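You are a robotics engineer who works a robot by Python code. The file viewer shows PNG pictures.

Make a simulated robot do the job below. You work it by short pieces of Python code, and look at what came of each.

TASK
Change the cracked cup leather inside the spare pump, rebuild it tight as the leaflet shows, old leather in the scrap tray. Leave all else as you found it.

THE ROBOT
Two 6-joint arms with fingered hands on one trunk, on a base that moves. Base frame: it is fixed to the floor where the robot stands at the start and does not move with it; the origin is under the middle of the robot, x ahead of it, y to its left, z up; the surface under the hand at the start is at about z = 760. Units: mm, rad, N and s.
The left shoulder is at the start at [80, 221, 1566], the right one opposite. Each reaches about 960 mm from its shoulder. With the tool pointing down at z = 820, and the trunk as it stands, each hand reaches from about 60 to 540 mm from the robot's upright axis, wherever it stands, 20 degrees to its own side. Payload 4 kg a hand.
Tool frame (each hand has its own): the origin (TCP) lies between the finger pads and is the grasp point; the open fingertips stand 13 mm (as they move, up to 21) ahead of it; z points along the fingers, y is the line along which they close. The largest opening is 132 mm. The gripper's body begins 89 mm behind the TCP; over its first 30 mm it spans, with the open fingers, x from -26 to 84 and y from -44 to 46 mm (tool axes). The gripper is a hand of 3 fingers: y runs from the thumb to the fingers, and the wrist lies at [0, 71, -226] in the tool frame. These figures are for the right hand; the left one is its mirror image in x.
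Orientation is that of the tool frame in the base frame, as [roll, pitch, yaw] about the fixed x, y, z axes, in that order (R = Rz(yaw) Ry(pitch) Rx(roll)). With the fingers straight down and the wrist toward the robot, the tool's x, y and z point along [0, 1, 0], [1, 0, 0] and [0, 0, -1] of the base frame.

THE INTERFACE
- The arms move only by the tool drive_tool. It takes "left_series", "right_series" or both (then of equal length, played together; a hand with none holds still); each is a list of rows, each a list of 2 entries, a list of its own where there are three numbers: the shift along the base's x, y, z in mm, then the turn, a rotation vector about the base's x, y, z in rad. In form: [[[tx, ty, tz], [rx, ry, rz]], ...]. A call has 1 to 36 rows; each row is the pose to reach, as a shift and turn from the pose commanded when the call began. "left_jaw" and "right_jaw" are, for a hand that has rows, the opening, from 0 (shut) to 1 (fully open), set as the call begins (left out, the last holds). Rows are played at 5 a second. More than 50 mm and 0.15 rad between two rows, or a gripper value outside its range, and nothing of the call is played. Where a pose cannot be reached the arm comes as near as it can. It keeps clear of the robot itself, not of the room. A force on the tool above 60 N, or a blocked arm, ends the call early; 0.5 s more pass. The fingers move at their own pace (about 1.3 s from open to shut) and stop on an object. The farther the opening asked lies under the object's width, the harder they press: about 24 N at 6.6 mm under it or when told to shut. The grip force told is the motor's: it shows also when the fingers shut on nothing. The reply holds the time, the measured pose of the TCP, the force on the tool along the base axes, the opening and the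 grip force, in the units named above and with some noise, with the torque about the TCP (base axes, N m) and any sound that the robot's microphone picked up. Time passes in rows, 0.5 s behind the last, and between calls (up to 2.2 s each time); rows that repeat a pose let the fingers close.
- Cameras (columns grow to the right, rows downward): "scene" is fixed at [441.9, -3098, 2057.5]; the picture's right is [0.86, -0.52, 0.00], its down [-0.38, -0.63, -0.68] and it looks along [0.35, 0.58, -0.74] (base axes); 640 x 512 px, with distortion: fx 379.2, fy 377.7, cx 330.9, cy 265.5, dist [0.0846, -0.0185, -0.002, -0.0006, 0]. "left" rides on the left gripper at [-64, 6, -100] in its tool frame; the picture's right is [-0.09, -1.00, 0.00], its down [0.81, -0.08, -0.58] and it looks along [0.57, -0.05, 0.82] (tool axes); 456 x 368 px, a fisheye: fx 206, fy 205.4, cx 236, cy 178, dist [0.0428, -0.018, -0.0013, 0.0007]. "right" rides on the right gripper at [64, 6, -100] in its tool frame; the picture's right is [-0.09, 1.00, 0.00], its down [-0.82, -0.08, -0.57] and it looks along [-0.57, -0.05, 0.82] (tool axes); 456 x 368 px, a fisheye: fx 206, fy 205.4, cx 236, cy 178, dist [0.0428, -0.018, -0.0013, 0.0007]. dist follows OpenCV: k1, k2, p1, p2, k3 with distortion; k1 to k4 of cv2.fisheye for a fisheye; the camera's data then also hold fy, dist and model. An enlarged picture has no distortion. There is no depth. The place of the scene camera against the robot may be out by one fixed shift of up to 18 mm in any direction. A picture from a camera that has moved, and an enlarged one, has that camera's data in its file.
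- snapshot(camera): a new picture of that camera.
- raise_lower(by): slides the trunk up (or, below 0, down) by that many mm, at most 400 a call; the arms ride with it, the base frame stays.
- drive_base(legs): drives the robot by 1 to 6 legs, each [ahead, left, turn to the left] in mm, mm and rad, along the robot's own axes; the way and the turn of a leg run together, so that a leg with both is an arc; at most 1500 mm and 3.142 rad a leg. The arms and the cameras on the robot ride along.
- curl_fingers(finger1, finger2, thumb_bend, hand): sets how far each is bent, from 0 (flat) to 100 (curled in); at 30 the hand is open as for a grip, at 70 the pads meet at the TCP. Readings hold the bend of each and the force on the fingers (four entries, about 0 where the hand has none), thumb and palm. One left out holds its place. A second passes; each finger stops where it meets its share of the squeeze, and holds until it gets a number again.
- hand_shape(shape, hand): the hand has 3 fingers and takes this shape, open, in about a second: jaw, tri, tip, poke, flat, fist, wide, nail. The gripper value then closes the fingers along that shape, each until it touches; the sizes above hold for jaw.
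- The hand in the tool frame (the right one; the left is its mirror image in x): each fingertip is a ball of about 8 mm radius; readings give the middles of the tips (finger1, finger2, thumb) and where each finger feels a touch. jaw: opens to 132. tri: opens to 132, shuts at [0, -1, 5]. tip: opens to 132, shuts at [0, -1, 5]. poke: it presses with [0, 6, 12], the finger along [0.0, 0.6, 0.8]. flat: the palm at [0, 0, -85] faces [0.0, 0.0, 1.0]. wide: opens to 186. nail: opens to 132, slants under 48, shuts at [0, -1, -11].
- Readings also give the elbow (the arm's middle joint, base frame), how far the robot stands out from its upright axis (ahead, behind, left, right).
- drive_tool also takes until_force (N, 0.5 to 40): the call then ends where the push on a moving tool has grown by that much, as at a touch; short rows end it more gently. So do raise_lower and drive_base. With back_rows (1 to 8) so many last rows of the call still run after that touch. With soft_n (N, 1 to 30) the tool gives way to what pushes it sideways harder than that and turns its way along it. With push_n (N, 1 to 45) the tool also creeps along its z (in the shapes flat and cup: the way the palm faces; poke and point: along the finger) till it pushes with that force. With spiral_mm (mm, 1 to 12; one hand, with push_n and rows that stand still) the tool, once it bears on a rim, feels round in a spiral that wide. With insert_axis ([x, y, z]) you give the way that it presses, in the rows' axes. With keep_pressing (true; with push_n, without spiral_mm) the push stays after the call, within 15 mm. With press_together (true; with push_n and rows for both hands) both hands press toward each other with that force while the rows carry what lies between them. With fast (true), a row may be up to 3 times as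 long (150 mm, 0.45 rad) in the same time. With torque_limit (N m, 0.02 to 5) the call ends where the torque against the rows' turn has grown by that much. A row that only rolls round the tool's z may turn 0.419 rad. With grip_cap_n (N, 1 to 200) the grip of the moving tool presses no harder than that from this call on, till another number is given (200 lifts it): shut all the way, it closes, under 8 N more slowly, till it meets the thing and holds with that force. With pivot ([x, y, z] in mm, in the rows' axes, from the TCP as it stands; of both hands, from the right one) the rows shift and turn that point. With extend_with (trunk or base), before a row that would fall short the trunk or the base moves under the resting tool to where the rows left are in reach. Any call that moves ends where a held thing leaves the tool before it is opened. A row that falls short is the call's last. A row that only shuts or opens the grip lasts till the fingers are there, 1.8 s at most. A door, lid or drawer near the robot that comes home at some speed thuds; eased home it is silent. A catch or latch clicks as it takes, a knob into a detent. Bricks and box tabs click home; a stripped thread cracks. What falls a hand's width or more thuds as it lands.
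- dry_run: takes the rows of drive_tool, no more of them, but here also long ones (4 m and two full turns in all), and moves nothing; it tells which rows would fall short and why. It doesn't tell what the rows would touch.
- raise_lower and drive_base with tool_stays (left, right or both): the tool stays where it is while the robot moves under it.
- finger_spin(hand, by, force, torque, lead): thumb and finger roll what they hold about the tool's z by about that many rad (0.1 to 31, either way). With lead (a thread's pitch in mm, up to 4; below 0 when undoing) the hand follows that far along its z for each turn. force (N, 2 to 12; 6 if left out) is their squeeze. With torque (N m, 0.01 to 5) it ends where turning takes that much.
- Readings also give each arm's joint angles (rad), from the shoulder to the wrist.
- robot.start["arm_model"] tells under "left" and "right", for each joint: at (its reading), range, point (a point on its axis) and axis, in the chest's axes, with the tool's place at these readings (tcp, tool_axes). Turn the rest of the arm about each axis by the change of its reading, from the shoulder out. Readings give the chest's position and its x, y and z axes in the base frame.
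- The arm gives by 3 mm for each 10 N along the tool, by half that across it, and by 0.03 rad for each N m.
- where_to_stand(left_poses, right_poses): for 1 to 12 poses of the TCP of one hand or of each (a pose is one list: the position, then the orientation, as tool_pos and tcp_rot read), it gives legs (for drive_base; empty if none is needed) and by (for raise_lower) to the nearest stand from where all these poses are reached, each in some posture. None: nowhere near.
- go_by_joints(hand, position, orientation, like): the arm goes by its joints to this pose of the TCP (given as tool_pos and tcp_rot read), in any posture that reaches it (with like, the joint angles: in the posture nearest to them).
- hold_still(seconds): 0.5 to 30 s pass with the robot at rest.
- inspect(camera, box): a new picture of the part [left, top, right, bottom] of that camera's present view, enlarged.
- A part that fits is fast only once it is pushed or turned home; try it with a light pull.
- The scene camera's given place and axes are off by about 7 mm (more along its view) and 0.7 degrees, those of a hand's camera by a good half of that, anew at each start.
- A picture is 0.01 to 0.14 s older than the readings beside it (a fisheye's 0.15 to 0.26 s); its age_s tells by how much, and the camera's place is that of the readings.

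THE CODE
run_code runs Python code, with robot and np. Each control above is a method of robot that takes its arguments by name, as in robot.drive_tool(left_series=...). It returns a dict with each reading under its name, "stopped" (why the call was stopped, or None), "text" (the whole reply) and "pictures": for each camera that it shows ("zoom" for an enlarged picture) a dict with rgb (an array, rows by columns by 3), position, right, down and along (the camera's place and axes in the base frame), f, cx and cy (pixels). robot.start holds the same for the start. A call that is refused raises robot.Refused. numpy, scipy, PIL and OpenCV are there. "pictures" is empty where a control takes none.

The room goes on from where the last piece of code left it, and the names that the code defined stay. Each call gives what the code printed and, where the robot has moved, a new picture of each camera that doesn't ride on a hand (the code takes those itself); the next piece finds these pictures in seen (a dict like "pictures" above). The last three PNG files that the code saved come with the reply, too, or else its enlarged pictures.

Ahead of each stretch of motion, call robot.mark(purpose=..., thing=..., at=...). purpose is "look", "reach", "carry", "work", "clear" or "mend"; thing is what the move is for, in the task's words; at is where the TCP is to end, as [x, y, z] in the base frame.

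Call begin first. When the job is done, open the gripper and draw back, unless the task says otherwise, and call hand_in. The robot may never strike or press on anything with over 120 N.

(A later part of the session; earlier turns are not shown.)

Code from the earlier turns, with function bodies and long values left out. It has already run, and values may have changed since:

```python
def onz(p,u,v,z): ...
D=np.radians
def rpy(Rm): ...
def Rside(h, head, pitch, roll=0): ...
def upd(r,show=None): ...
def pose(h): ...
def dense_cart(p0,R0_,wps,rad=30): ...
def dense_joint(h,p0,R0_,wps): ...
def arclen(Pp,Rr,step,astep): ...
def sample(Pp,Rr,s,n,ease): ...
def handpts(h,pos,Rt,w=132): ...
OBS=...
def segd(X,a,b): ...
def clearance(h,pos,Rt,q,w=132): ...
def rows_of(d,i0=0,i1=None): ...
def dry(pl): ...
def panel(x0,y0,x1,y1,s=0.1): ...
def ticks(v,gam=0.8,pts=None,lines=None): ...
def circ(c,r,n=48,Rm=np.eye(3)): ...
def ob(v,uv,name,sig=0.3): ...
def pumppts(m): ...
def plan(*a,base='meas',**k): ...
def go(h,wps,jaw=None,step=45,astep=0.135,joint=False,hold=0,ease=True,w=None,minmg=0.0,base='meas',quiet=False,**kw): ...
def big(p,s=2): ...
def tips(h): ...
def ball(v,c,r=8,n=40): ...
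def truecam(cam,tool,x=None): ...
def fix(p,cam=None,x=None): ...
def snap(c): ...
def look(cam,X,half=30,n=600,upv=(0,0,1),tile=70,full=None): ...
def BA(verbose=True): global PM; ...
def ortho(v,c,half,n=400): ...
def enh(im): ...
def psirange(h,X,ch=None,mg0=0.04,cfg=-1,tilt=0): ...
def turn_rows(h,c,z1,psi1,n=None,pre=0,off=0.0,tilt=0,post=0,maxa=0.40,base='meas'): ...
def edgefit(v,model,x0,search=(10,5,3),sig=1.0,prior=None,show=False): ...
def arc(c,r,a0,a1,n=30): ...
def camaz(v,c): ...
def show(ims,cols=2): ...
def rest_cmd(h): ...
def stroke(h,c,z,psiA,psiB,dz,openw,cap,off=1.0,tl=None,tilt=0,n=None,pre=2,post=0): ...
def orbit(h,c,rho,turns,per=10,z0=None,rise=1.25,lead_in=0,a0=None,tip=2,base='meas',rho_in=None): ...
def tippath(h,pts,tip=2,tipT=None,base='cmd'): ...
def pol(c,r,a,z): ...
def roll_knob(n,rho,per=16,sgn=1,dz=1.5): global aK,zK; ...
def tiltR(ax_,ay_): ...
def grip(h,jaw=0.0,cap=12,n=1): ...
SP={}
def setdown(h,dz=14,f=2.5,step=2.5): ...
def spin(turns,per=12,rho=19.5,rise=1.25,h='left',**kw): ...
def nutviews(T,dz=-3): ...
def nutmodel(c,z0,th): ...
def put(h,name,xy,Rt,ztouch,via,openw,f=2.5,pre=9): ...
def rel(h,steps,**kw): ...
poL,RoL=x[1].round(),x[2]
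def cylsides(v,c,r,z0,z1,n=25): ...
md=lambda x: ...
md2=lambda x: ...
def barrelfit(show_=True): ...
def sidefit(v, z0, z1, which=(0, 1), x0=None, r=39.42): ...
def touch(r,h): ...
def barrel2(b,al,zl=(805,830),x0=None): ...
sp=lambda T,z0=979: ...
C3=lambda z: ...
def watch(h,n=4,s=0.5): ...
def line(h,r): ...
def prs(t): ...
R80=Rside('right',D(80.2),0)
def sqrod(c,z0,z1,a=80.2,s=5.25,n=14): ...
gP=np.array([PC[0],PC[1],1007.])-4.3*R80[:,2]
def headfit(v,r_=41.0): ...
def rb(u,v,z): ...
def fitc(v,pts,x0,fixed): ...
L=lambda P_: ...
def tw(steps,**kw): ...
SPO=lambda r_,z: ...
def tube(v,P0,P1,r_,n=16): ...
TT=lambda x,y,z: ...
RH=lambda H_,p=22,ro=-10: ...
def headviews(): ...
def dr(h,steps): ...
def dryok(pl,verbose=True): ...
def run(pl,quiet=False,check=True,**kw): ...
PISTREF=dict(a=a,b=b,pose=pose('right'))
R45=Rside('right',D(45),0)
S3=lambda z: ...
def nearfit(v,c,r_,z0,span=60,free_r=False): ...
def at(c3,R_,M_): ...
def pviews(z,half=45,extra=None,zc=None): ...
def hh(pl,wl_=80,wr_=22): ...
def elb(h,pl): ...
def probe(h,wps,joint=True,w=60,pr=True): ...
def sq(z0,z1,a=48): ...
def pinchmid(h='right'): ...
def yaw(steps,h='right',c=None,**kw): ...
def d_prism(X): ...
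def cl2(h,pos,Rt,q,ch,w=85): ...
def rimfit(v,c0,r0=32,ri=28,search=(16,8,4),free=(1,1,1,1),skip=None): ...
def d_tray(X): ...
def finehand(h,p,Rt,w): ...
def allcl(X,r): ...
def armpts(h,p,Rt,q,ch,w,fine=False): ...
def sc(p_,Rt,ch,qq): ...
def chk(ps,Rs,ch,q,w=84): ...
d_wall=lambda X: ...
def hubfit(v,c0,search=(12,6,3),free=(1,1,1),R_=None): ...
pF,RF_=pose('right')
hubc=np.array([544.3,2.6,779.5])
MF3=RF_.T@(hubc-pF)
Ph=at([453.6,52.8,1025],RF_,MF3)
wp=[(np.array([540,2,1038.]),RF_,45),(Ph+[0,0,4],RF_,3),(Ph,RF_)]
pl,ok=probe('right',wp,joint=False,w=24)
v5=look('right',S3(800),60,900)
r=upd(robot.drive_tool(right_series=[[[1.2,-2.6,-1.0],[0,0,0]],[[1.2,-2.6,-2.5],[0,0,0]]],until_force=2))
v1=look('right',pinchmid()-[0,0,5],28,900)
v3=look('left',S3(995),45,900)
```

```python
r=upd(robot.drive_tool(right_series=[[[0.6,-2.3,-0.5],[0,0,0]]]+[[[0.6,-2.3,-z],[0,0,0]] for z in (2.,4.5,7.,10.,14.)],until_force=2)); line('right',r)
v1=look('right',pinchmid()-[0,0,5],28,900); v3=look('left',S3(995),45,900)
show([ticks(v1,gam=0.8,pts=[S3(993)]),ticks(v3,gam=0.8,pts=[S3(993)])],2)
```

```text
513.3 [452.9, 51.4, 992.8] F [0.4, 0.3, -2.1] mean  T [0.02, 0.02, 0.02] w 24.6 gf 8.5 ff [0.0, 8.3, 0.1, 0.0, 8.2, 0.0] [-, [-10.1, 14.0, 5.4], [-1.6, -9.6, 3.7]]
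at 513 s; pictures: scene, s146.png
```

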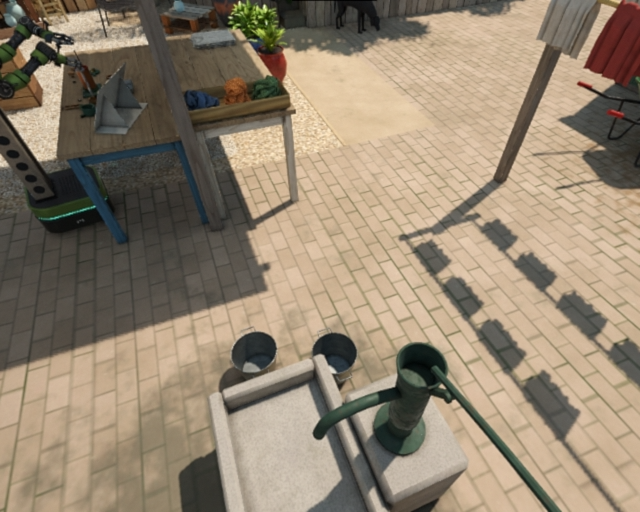

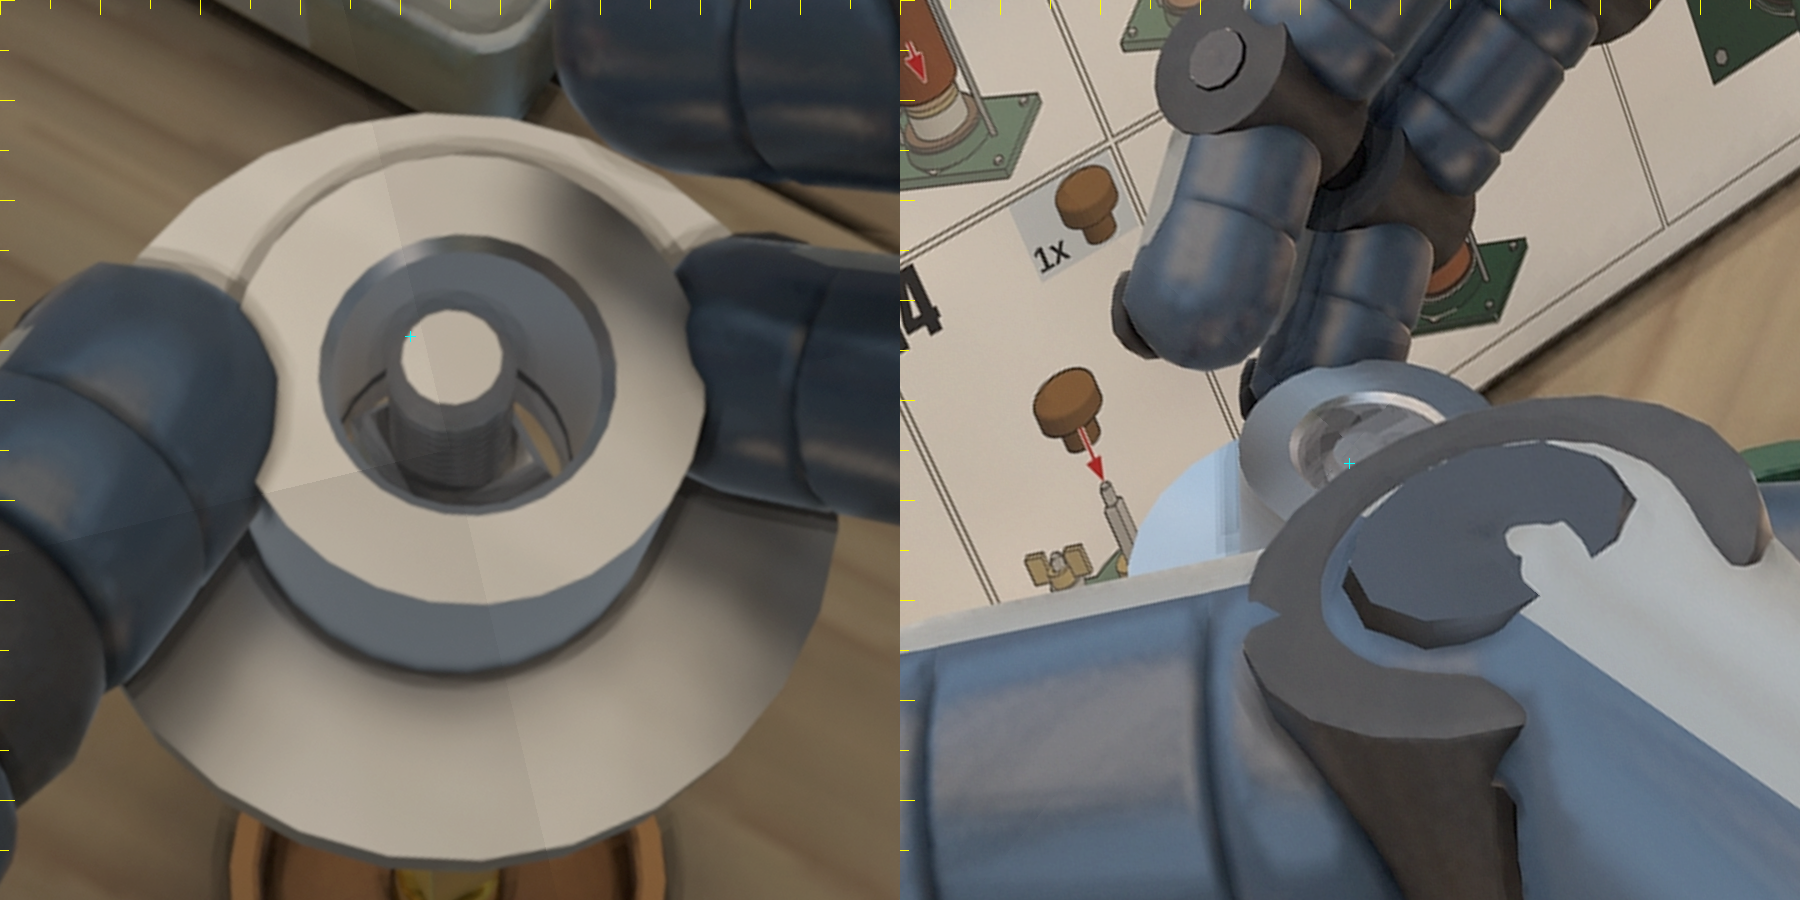

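```python
zs=[8,22,40,58,76,94,112,128,142,153,160,163]
r=upd(robot.drive_tool(right_series=[[[0.3*min(1,z/40),1.0*min(1,z/40),-float(z)],[0,0,0]] for z in zs])); line('right',r)
v1=look('right',pinchmid()-[0,0,15],45,900); v3=look('left',S3(805),55,900)
ax=[S3(z) for z in range(800,994,8)]
show([ticks(v1,gam=0.8,lines=[circ(S3(788.5),32)]),ticks(v3,gam=0.8,lines=[circ(S3(788.5),32),ax])],2)
```

```text
516.1 [451.5, 51.6, 831.2] F [0.5, -0.1, -1.2] mean  T [0.04, 0.01, 0.01] w 24.6 gf 8.3 ff [0.0, 8.3, 0.1, 0.0, 8.1, 0.0] [-, [-9.8, 14.2, 5.2], [-1.2, -10.2, 3.0]]
at 516 s; pictures: scene, s147.png
```

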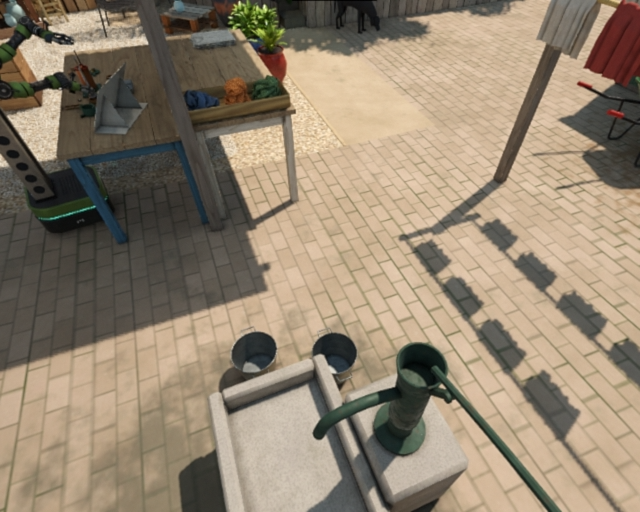

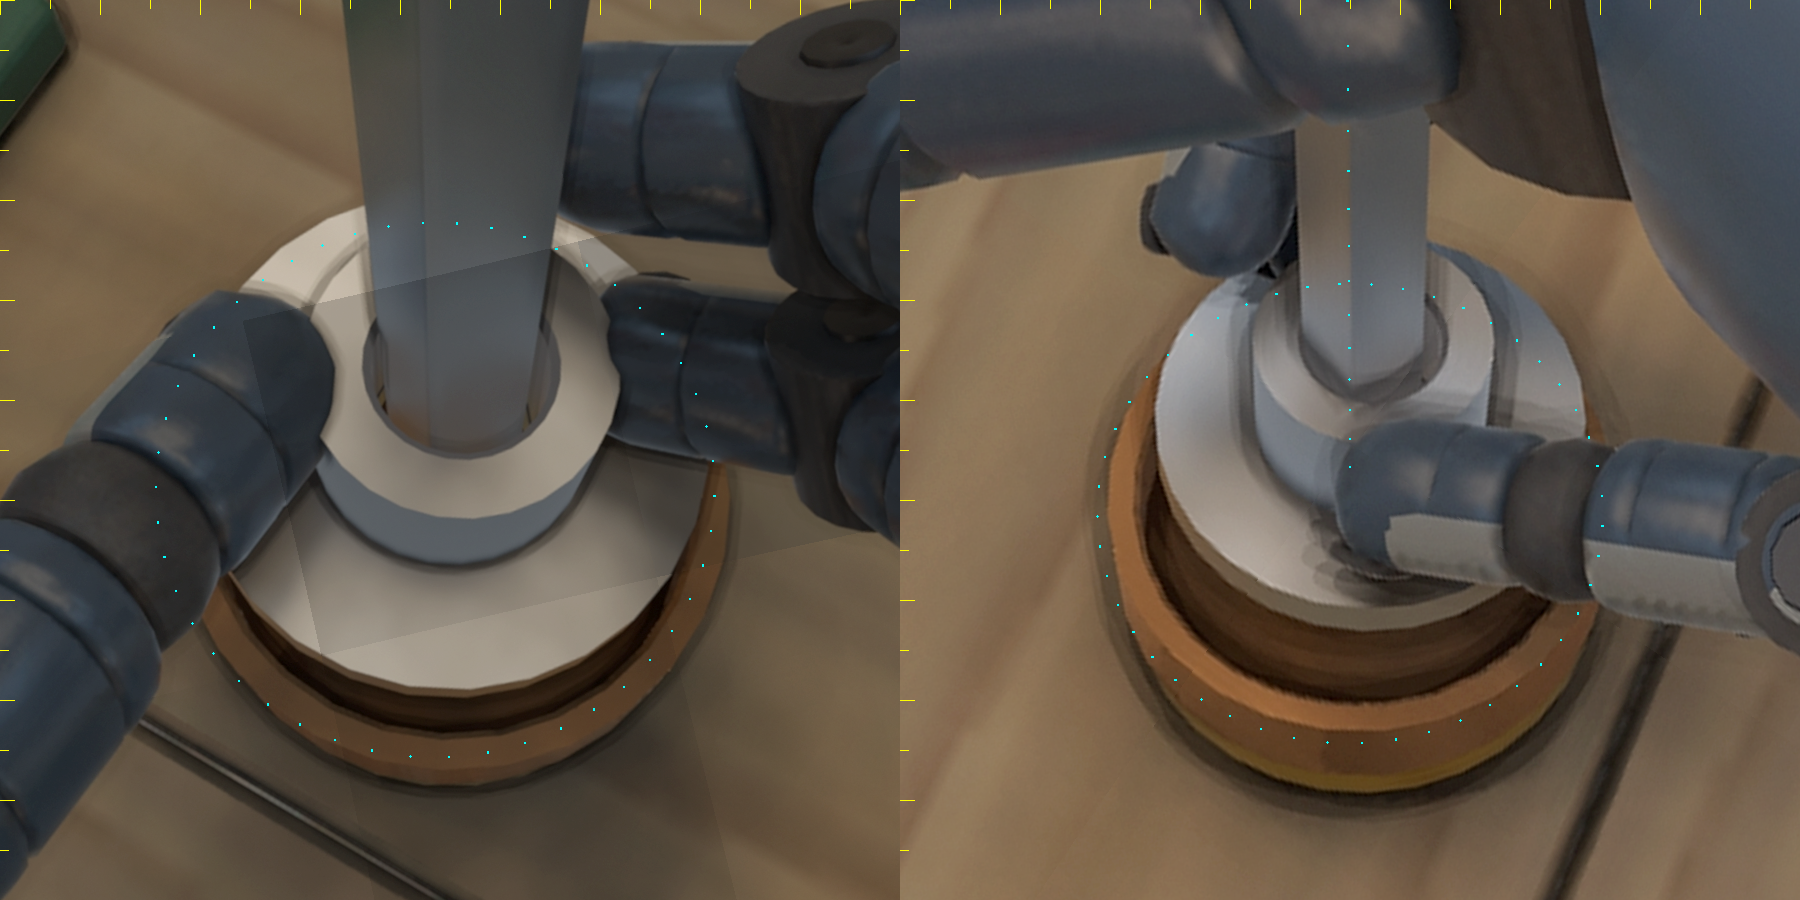

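```python
r=upd(robot.drive_tool(right_series=[[[1.5,0.7,-z],[0,0,0]] for z in (2.,6.,10.,14.,18.,21.,24.,27.,30.)],until_force=4)); line('right',r)
v1=look('right',pinchmid()-[0,0,15],45,900); v3=look('left',S3(795),55,900)
show([ticks(v1,gam=0.8,lines=[circ(S3(788.5),32)]),ticks(v3,gam=0.8,lines=[circ(S3(788.5),32),ax])],2)
```

```text
518.6 [454.0, 53.5, 802.7] F [-0.3, -1.1, -2.4] mean  T [-0.06, -0.01, 0.01] w 24.6 gf 8.5 ff [0.1, 8.7, 0.1, 0.1, 8.5, 0.0] [-, [-10.2, 13.7, 5.0], [-0.6, -10.2, 2.4]] stopped in row 9 (right hand): the force on the tool changed by as much as was asked; the commanded pose now lies on the row's line, as far along as the tool got ['heard: snap']
at 519 s; pictures: scene, s148.png
```

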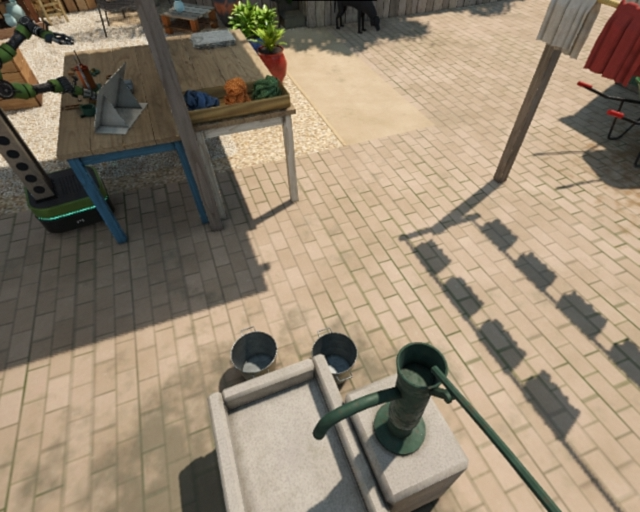

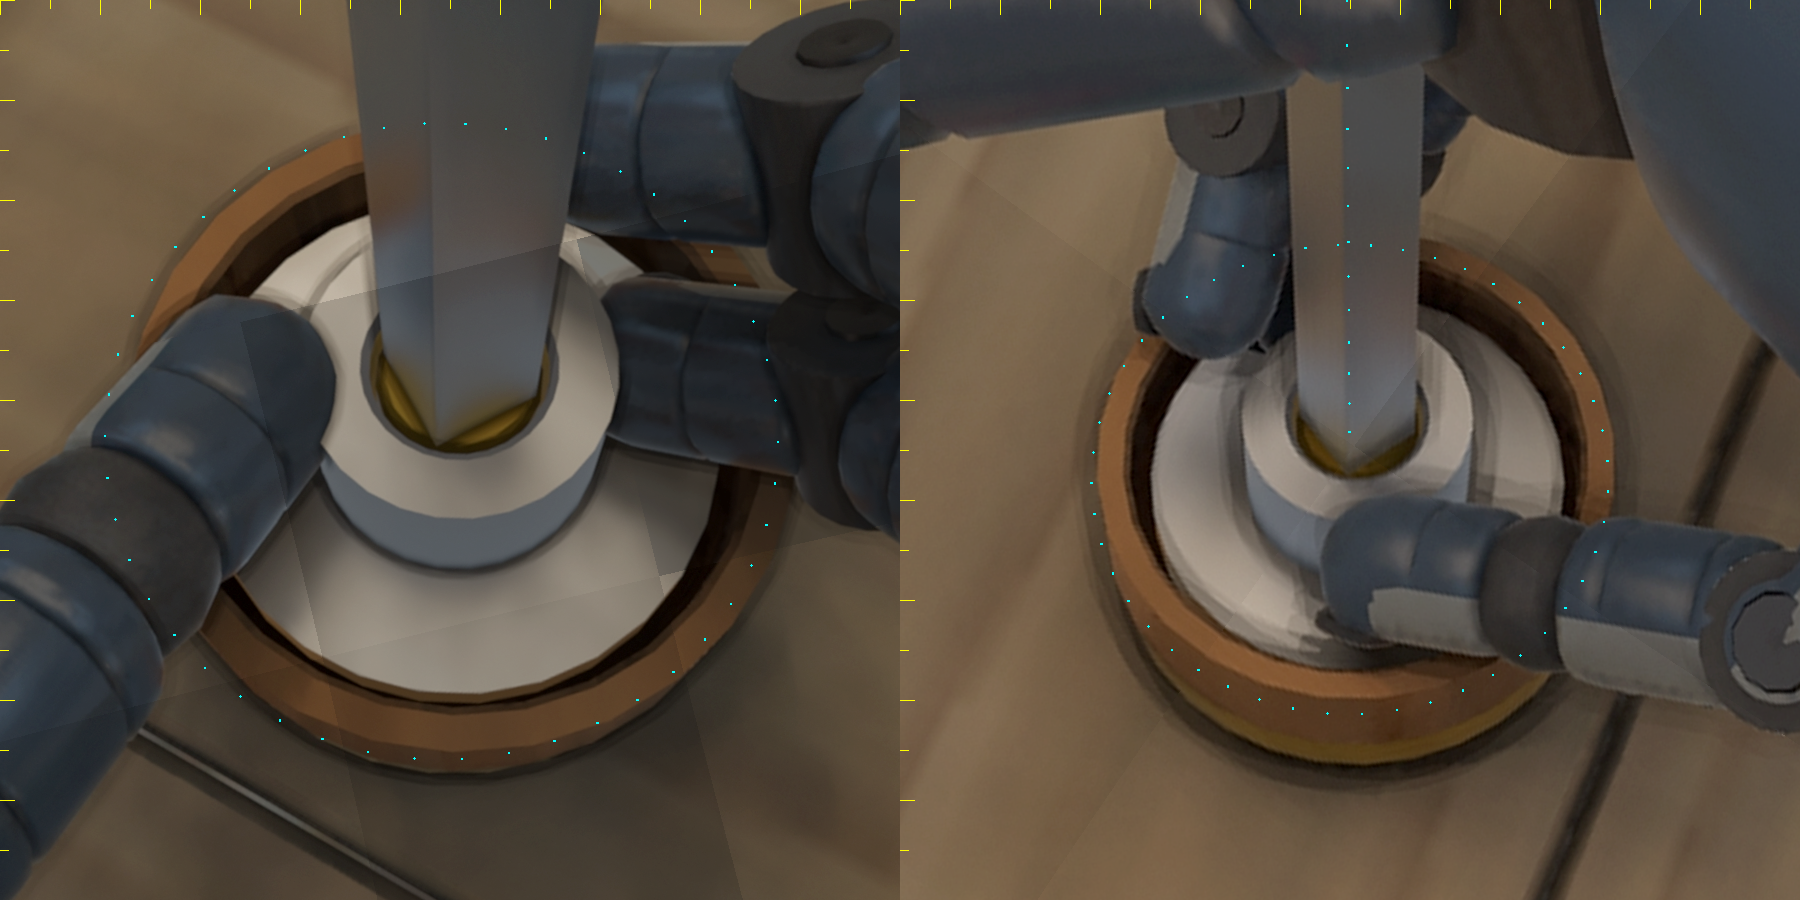

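```python
robot.mark(purpose='work',thing='follower',at=[454,53.5,805])
r=upd(robot.drive_tool(right_series=[[[0,0,z],[0,0,0]] for z in (0.8,1.6,2.4,3.2,3.2,3.2)])); line('right',r)
v1=look('right',pinchmid()-[0,0,15],45,900); v3=look('left',S3(795),55,900)
show([ticks(v1,gam=0.8,lines=[circ(S3(788.5),32)]),ticks(v3,gam=0.8,lines=[circ(S3(788.5),32),ax])],2)
```

```text
519.9 [455.2, 53.1, 804.6] F [-0.2, 0.1, -6.6] mean [0.48, -0.05, -6.09] T [0.04, 0.04, 0.0] w 24.6 gf 8.4 ff [0.1, 8.3, 0.0, 0.0, 7.9, 0.0] [-, [-9.6, 14.0, 5.1], [-1.8, -9.1, 2.9]]
at 520 s; pictures: scene, s149.png
```

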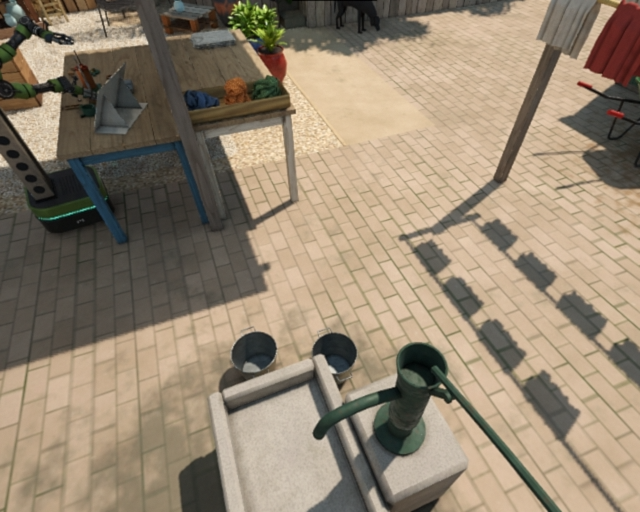

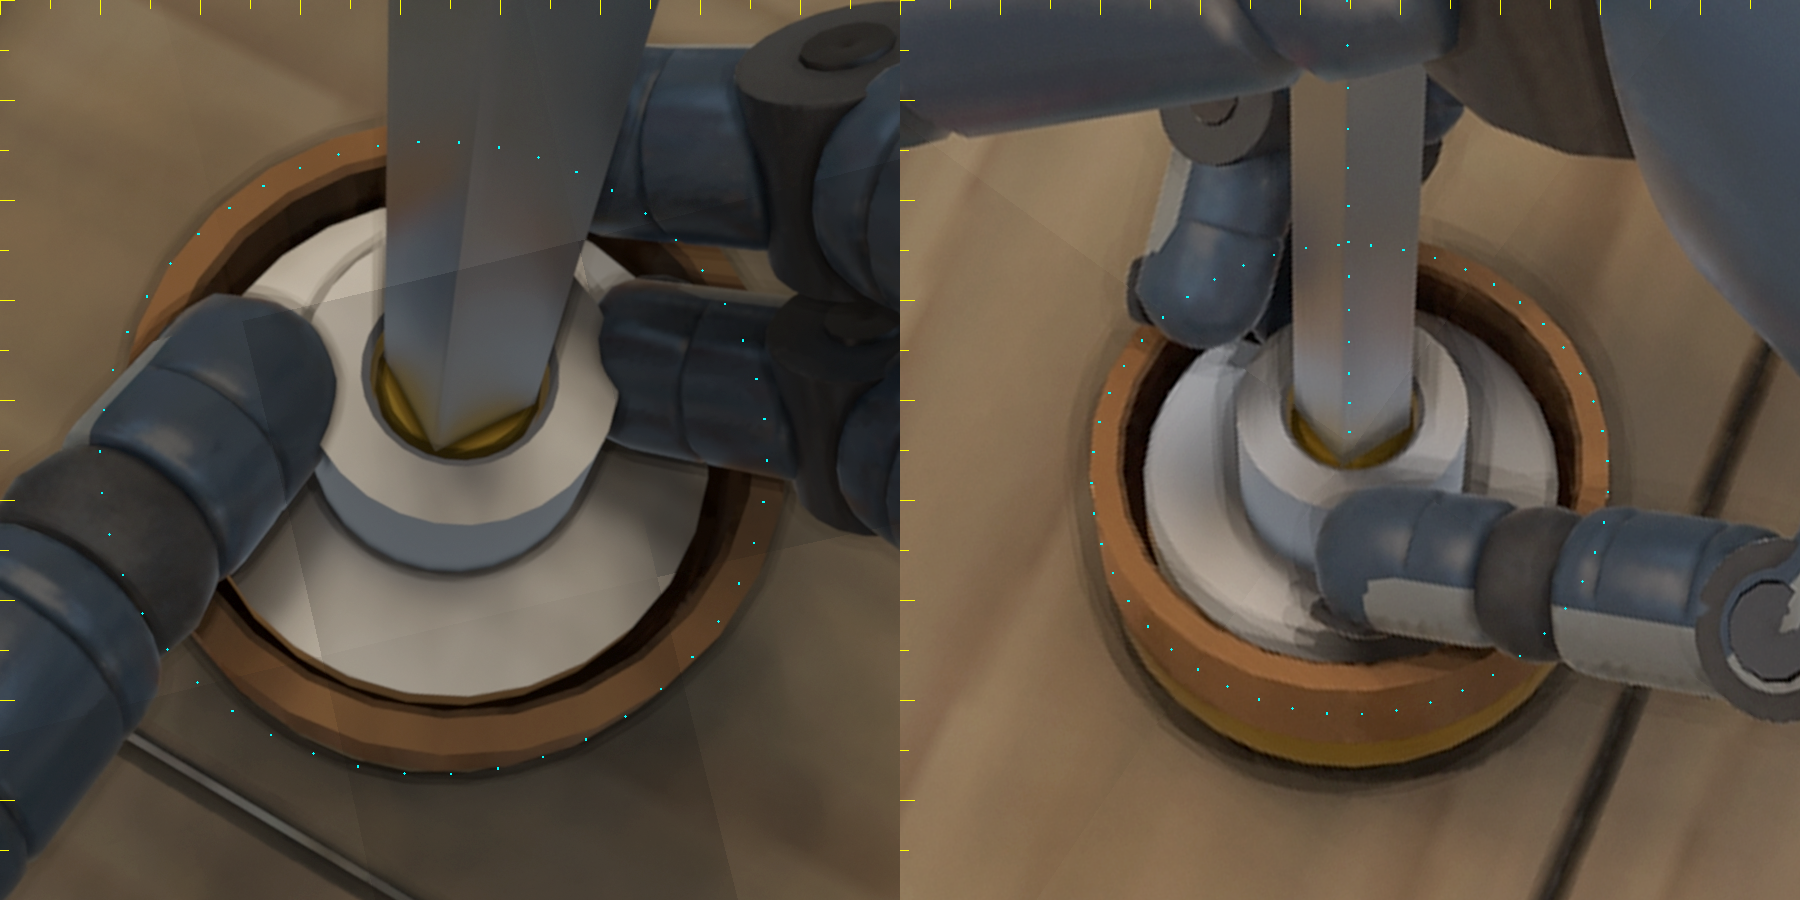

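```python
r=upd(robot.drive_tool(right_series=[[[-0.3,0.2,-z],[0,0,0]] for z in (1.6,3.2,3.6)])); line('right',r)
robot.mark(purpose='clear',thing='follower',at=[452,52,830])
r=upd(robot.drive_tool(right_series=[[[0,0,0],[0,0,0]]],right_jaw=28/132,grip_cap_n=200)); line('right',r)
print(SP['piston'],gP,R80,R45, PISTREF.keys() if hasattr(PISTREF,'keys') else type(PISTREF))
v1=look('right',pinchmid()-[0,0,15],45,900); v3=look('left',S3(795),55,900)
show([ticks(v1,gam=0.8,lines=[circ(S3(788.5),32)]),ticks(v3,gam=0.8,lines=[circ(S3(788.5),32),ax])],2)
```

```text
521.1 [454.5, 54.9, 802.8] F [-0.1, 2.5, -0.6] mean  T [-0.01, -0.06, 0.03] w 24.2 gf 8.3 ff [0.1, 7.5, 0.0, 0.0, 9.3, 0.0] [-, [-10.2, 14.4, 4.9], [-2.4, -10.1, 2.5]]  
522.2 [452.3, 54.0, 803.6] F [-0.5, 0.0, 0.0] mean [0.11, 1.26, 0.73] T [0.01, 0.02, -0.02] w 26.7 gf 0.0 ff [0.0, 0.1, 0.0, 0.0, 0.2, 0.0]   
(array([451.2,  51.2, 950.2]), array([[ 0.  ,  0.71,  0.7 ],
       [ 0.  , -0.7 ,  0.71],
       [ 1.  ,  0.  , -0.  ]])) [ 466.13  229.66 1007.  ] [[ 0.    0.99  0.17]
 [ 0.   -0.17  0.99]
 [ 1.    0.    0.  ]] [[ 0.    0.71  0.71]
 [ 0.   -0.71  0.71]
 [ 1.    0.    0.  ]] dict_keys(['a', 'b', 'pose'])
at 522 s; pictures: scene, s150.png
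```

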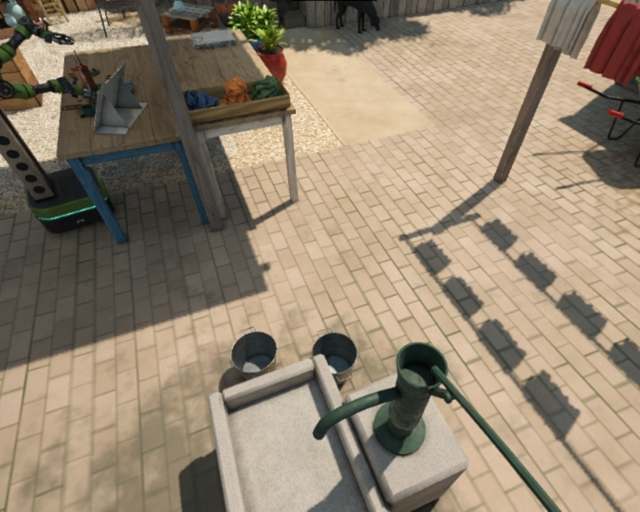

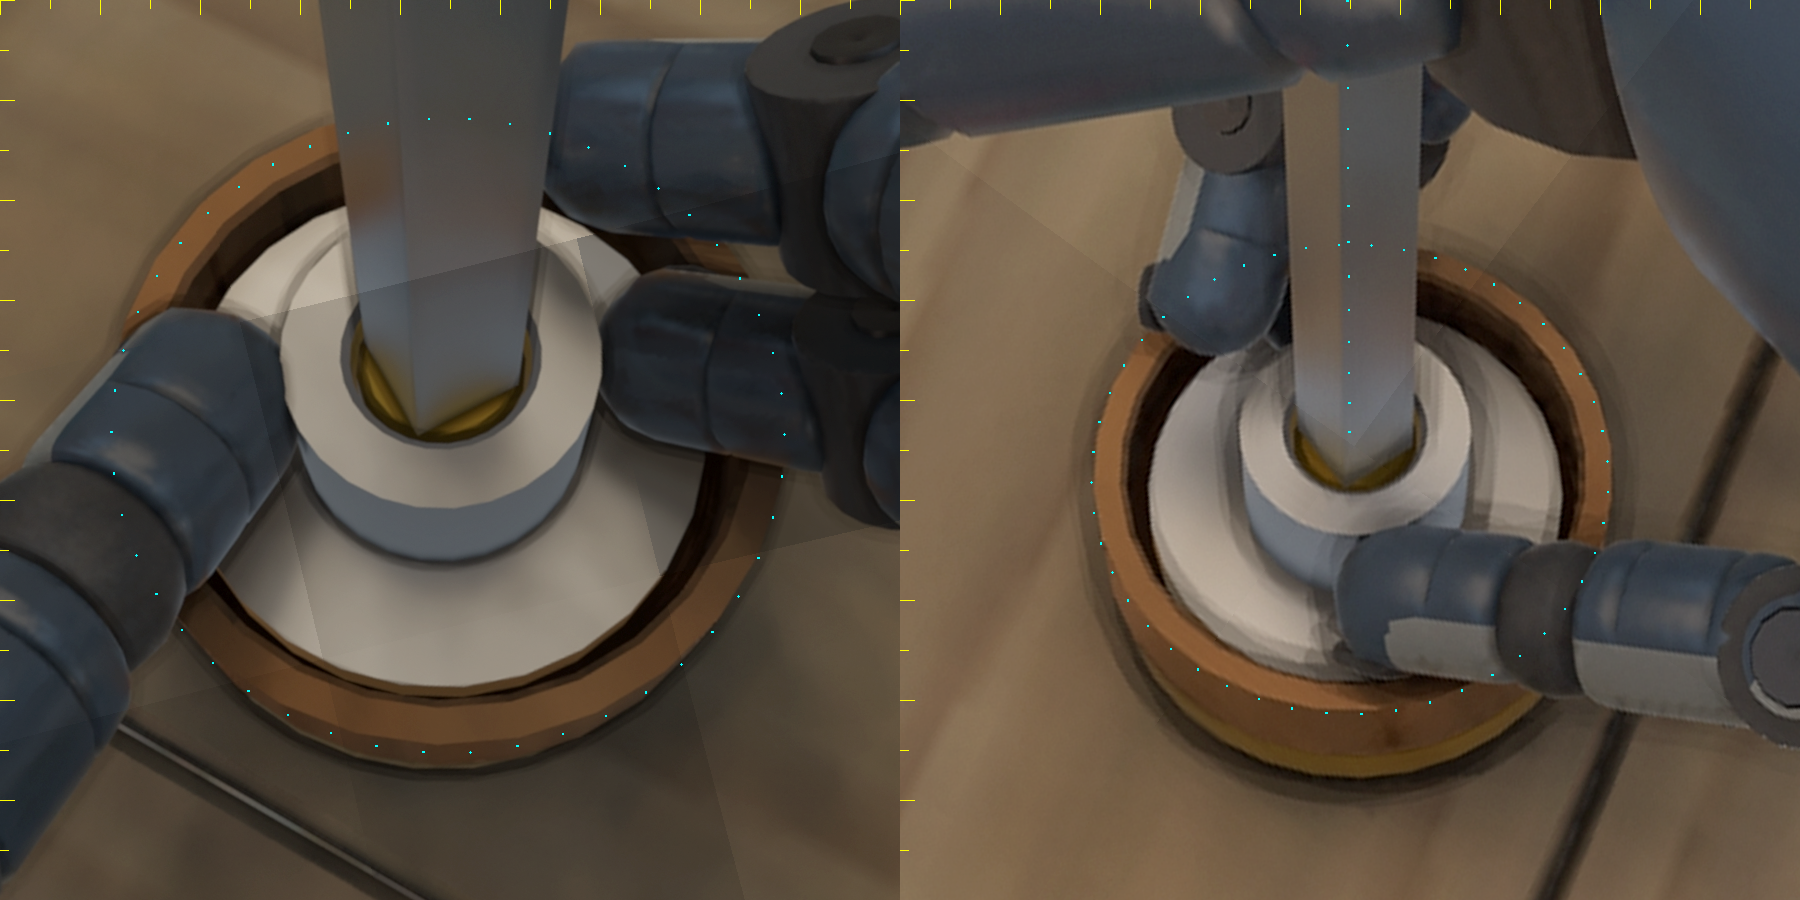

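```python
f=fix(v1); cs=[onz(f,u,w_,799) for u,w_ in ((364,342),(417,432),(521,385))]; print(np.round(cs,1))
e1=cs[1]-cs[0]; e2=cs[2]-cs[1]; print(np.degrees(np.arctan2(e1[1],e1[0]))%180,np.degrees(np.arctan2(e2[1],e2[0]))%180,np.linalg.norm(e1),np.linalg.norm(e2),(cs[0]+cs[2])/2)
f=fix(v3); cs2=[onz(f,u-900,w_,799) for u,w_ in ((1297,432),(1348,487),(1413,448))]; e1=cs2[1]-cs2[0]; e2=cs2[2]-cs2[1]; print(np.degrees(np.arctan2(e1[1],e1[0]))%180,np.degrees(np.arctan2(e2[1],e2[0]))%180,(cs2[0]+cs2[2])/2)
show([ticks(PISTREF['a']),ticks(PISTREF['b'])],2); print(PISTREF['pose'])
```

```text
[[455.1  60.6 799. ]
 [448.6  53.3 799. ]
 [455.7  46.1 799. ]]
48.325381703866384 134.63213955813472 9.74040400938432 10.148886211483337 [455.39  53.31 799.  ]
142.63674316210813 45.850462761797644 [454.07  52.91 799.  ]
(array([ 467.7,  232.2, 1130.2]), array([[ 0.01,  0.99,  0.17],
       [-0.  , -0.17,  0.99],
       [ 1.  , -0.01,  0.  ]]))
at 522 s; pictures: s151.png
```

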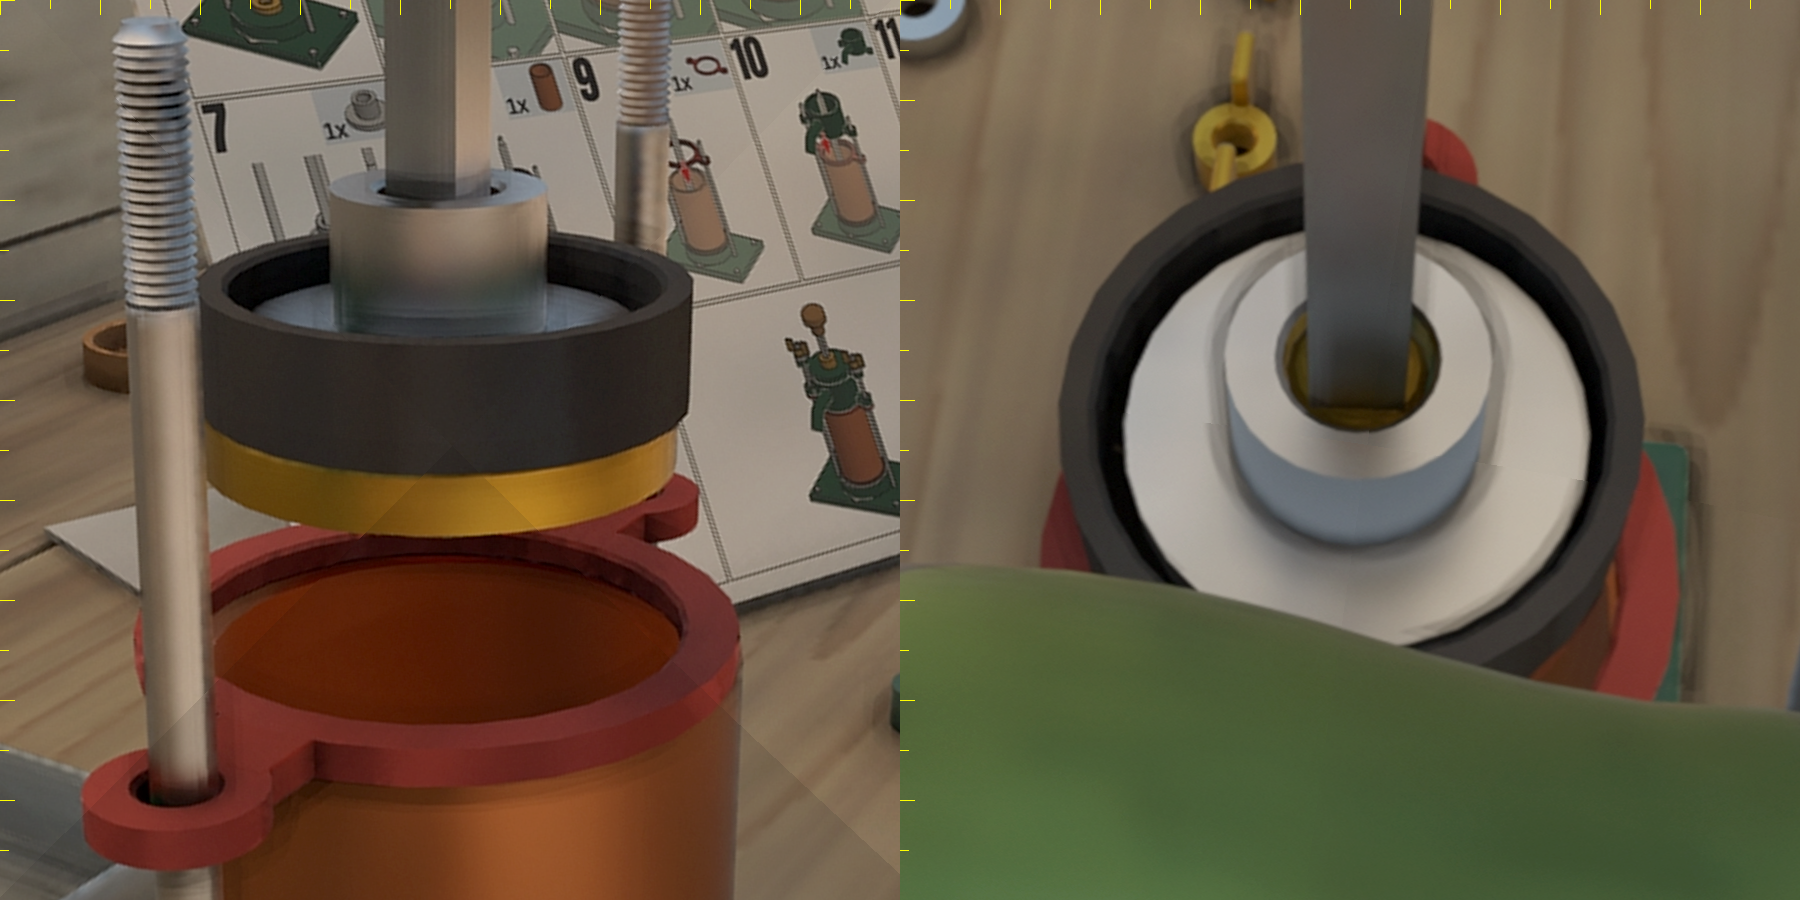

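```python
S=np.array([455.0,53.2]); OBS['piston']=(S3(760),S3(993),7)
R47=Rside('right',D(47),0); MR=np.array([0,-0.3,4.5]); gS=at(S3(950),R47,MR); print(gS)
p_,R_=pose('right')
def midpose(z,u):
    Rm=RH(28+19*u,37*(1-u),-12*(1-u)); return (at(S3(z),Rm,np.array([-6*(1-u),0,4.5])),Rm)
wpR=[(p_+[0,0,22],R_,5),(*midpose(880,0.5),30),(gS,R47)]
pl,ok=probe('right',wpR,joint=False,w=28)
pl=plan(right=wpR,step=10,astep=0.04,w=28,verbose=False); print([int((segd(finehand('right',p1,R1,28)[0],S3(760),S3(993))-finehand('right',p1,R1,28)[1]-7).min()) for p1,R1 in zip(pl['right']['P'],pl['right']['R'])])
print(pose('left'),poL,RoL)
pl,ok=probe('left',[(poL,RoL)],joint=True,w=26); print(np.array(pl['left']['P']).round(0).tolist())
```

```text
[452.15  49.7  950.  ]
  ok 7 {'pump': 112, 'rod': 163, 'rodA': 85, 'rodB': 201, 'knob': 436, 'head': 73, 'piston': 5, 'table': 50, 'leaflet': 142} 0.7
[4, 4, 4, 4, 4, 4, 4, 4, 4, 5, 5, 5, 5, 5, 5, 5, 5, 5, 5, 5, 5, 5]
(array([ 476.9,  197.4, 1080.7]), array([[-0.32,  0.35,  0.88],
       [ 0.12,  0.94, -0.33],
       [-0.94, -0.  , -0.34]])) [414. 421. 983.] [[-0.2  -0.75  0.63]
 [-0.97  0.09 -0.2 ]
 [ 0.1  -0.65 -0.75]]
  ok 15 {'pump': 95, 'rod': 248, 'rodA': 57, 'rodB': 3, 'knob': 183, 'head': 368, 'piston': 142, 'table': 195, 'leaflet': 353} 0.29
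[[479.0, 209.0, 1075.0], [480.0, 231.0, 1065.0], [480.0, 251.0, 1055.0], [478.0, 271.0, 1045.0], [475.0, 290.0, 1036.0], [471.0, 308.0, 1027.0], [466.0, 325.0, 1019.0], [459.0, 341.0, 1011.0], [453.0, 356.0, 1005.0], [446.0, 370.0, 999.0], [438.0, 383.0, 993.0], [431.0, 396.0, 989.0], [423.0, 407.0, 986.0], [417.0, 417.0, 984.0], [414.0, 421.0, 983.0]]
at 522 s; pictures: scene
```

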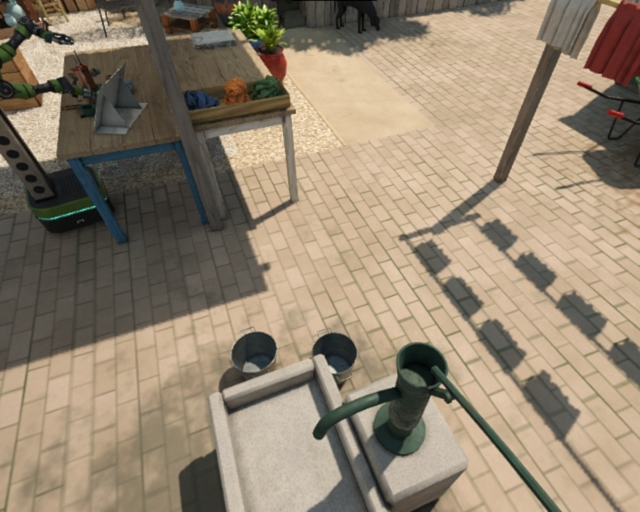

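```python
Pl,Rl_=pl['left']['P'],pl['left']['R']
wpL=[(Pl[3]+[-8,12,32],Rl_[3]),(Pl[7]+[-12,18,36],Rl_[7]),(poL,RoL)]
pl2,ok=probe('left',wpL,joint=True,w=26); print(np.array(pl2['left']['P']).round(0).tolist())
plb=plan(left=wpL,right=wpR,joint=('left',),w=30); print(dryok(plb),hh(plb,26,30))
```

```text
ok 15 {'pump': 128, 'rod': 269, 'rodA': 65, 'rodB': 40, 'knob': 183, 'head': 375, 'piston': 148, 'table': 195, 'leaflet': 359} 0.26
[[478.0, 212.0, 1082.0], [477.0, 237.0, 1082.0], [475.0, 261.0, 1081.0], [470.0, 283.0, 1077.0], [465.0, 305.0, 1072.0], [460.0, 326.0, 1065.0], [454.0, 344.0, 1057.0], [448.0, 359.0, 1048.0], [441.0, 371.0, 1038.0], [435.0, 383.0, 1029.0], [429.0, 394.0, 1019.0], [424.0, 404.0, 1008.0], [419.0, 412.0, 997.0], [416.0, 418.0, 988.0], [414.0, 421.0, 983.0]]
left rows 15 min margin 0.26@3 max dq 0.13 q [ 1.06 -0.22  0.    2.07  1.33 -1.34  2.  ] {'rodB': 40}
right rows 15 min margin 0.70@14 max dq 0.09 q [-0.22 -0.23  0.    1.62  1.62 -1.31 -0.18] {'piston': 6, 'table': 37}
True [188, 199, 218, 237, 257, 278, 297, 303, 306, 310, 315, 319, 322, 325, 326]
at 522 s; pictures: scene
```

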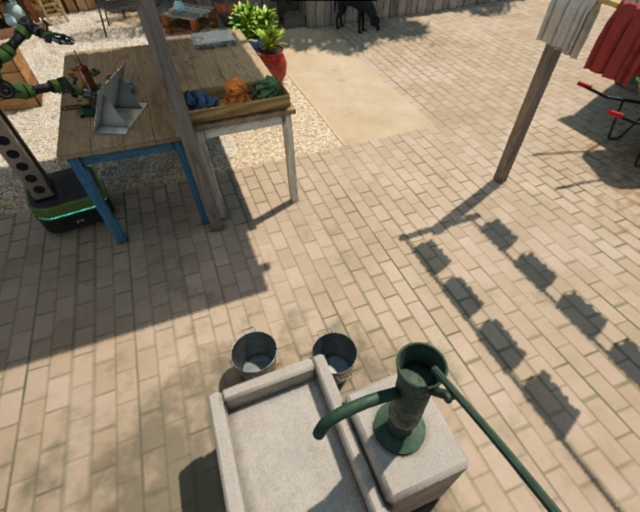

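```python
robot.mark(purpose='reach',thing='piston rod',at=list(gS))
r=run(plb,left_jaw=0.6); print(tips('right'))
v1=look('right',S3(955),35,800); v2=look('right',S3(790),45,800); v3=look('left',S3(900),130,800)
show([ticks(v1,lines=sqrod(S,930,979,a=47)+[ball(v1,t) for t in tips('right')]),ticks(v2,lines=[circ(S3(788.5),32)]),ticks(v3)],3)
```

```text
left t 525.7 pos [413.4 421.  984.9] rpy [-139.1   -5.4 -101.6] F [0.0, -0.2, -0.5] T [0.02, 0.01, -0.01] w 79.1 gf 0.1 ff [0.0, 0.0, 0.0, 0.0, 0.0, 0.1] | stopped: None
   ["left joints allow a turn about the tool's z of: [1.047, -0.873]", "right joints allow a turn about the tool's z of: [1.571, -4.014]", 'stops so far: 2, the hardest at 91 N']
right t 525.7 pos [453.8  49.6 950.4] rpy [  -8.9  -89.7 -123.8] F [-0.7, 0.3, 0.1] T [0.0, -0.03, 0.0] w 27.9 gf 0.1 ff [0.0, 0.0, 0.0, 0.0, 0.1, 0.0] | stopped: None
   ["left joints allow a turn about the tool's z of: [1.047, -0.873]", "right joints allow a turn about the tool's z of: [1.571, -4.014]", 'stops so far: 2, the hardest at 91 N']
[[473.68  37.95 962.51]
 [474.63  39.   937.91]
 [439.78  67.87 951.14]]
scaled 0.8125
at 526 s; pictures: scene, s152.png
```

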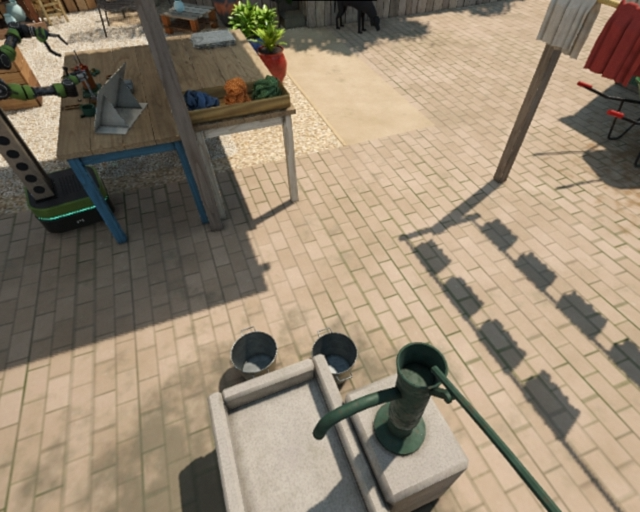

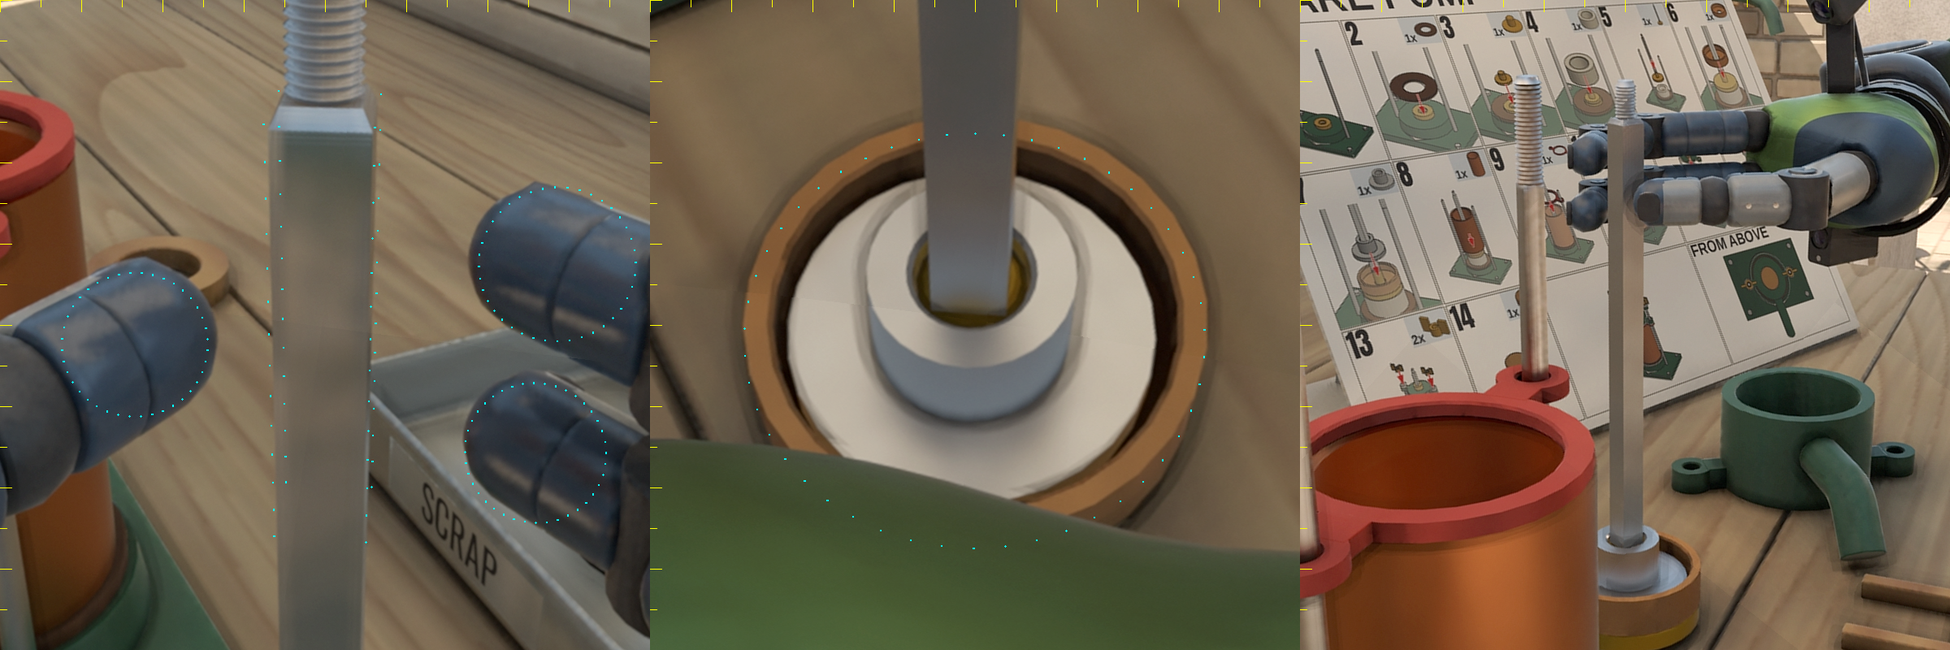

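```python
r=upd(robot.drive_tool(right_series=[[[-1.8,0.2,0],[0,0,0]]]*3,right_jaw=0.0,grip_cap_n=20)); line('right',r)
GP2=pose('right')
robot.mark(purpose='carry',thing='piston rod with new cup leather',at=list(gP))
r=upd(robot.drive_tool(right_series=[[[0,0,z],[0,0,0]] for z in (5.,15.,30.,40.)])); line('right',r)
p_,R_=pose('right'); cz=p_+R_@MR
v1=look('right',cz+[0,0,5],35,800); v2=look('right',cz-[0,0,160],45,800); v3=look('left',S3(930),140,800)
show([ticks(v1),ticks(v2,lines=[circ(cz-[0,0,161.5],32)]),ticks(v3,lines=[[cz+[0,0,z] for z in range(-180,45,10)]])],3)
```

```text
526.8 [451.0, 49.6, 951.3] F [0.7, 0.3, 0.5] mean [0.06, 0.05, -0.05] T [0.0, 0.03, 0.0] w 7.0 gf 19.6 ff [2.0, 1.7, 0.0, 0.1, 3.3, 0.0] [[11.2, 4.4, 5.5], [-11.8, 5.1, 4.9], [0.0, -4.6, 4.4]]  
528.2 [452.0, 50.0, 988.6] F [0.1, 0.4, -6.8] mean  T [-0.02, 0.05, -0.01] w 8.5 gf 20.1 ff [8.8, 8.7, 0.0, 0.0, 17.5, 0.0] [[12.3, 5.5, 4.4], [-11.1, 4.6, 4.2], [-0.1, -5.3, 2.8]]  
scaled 0.8125
at 528 s; pictures: scene, s153.png
```

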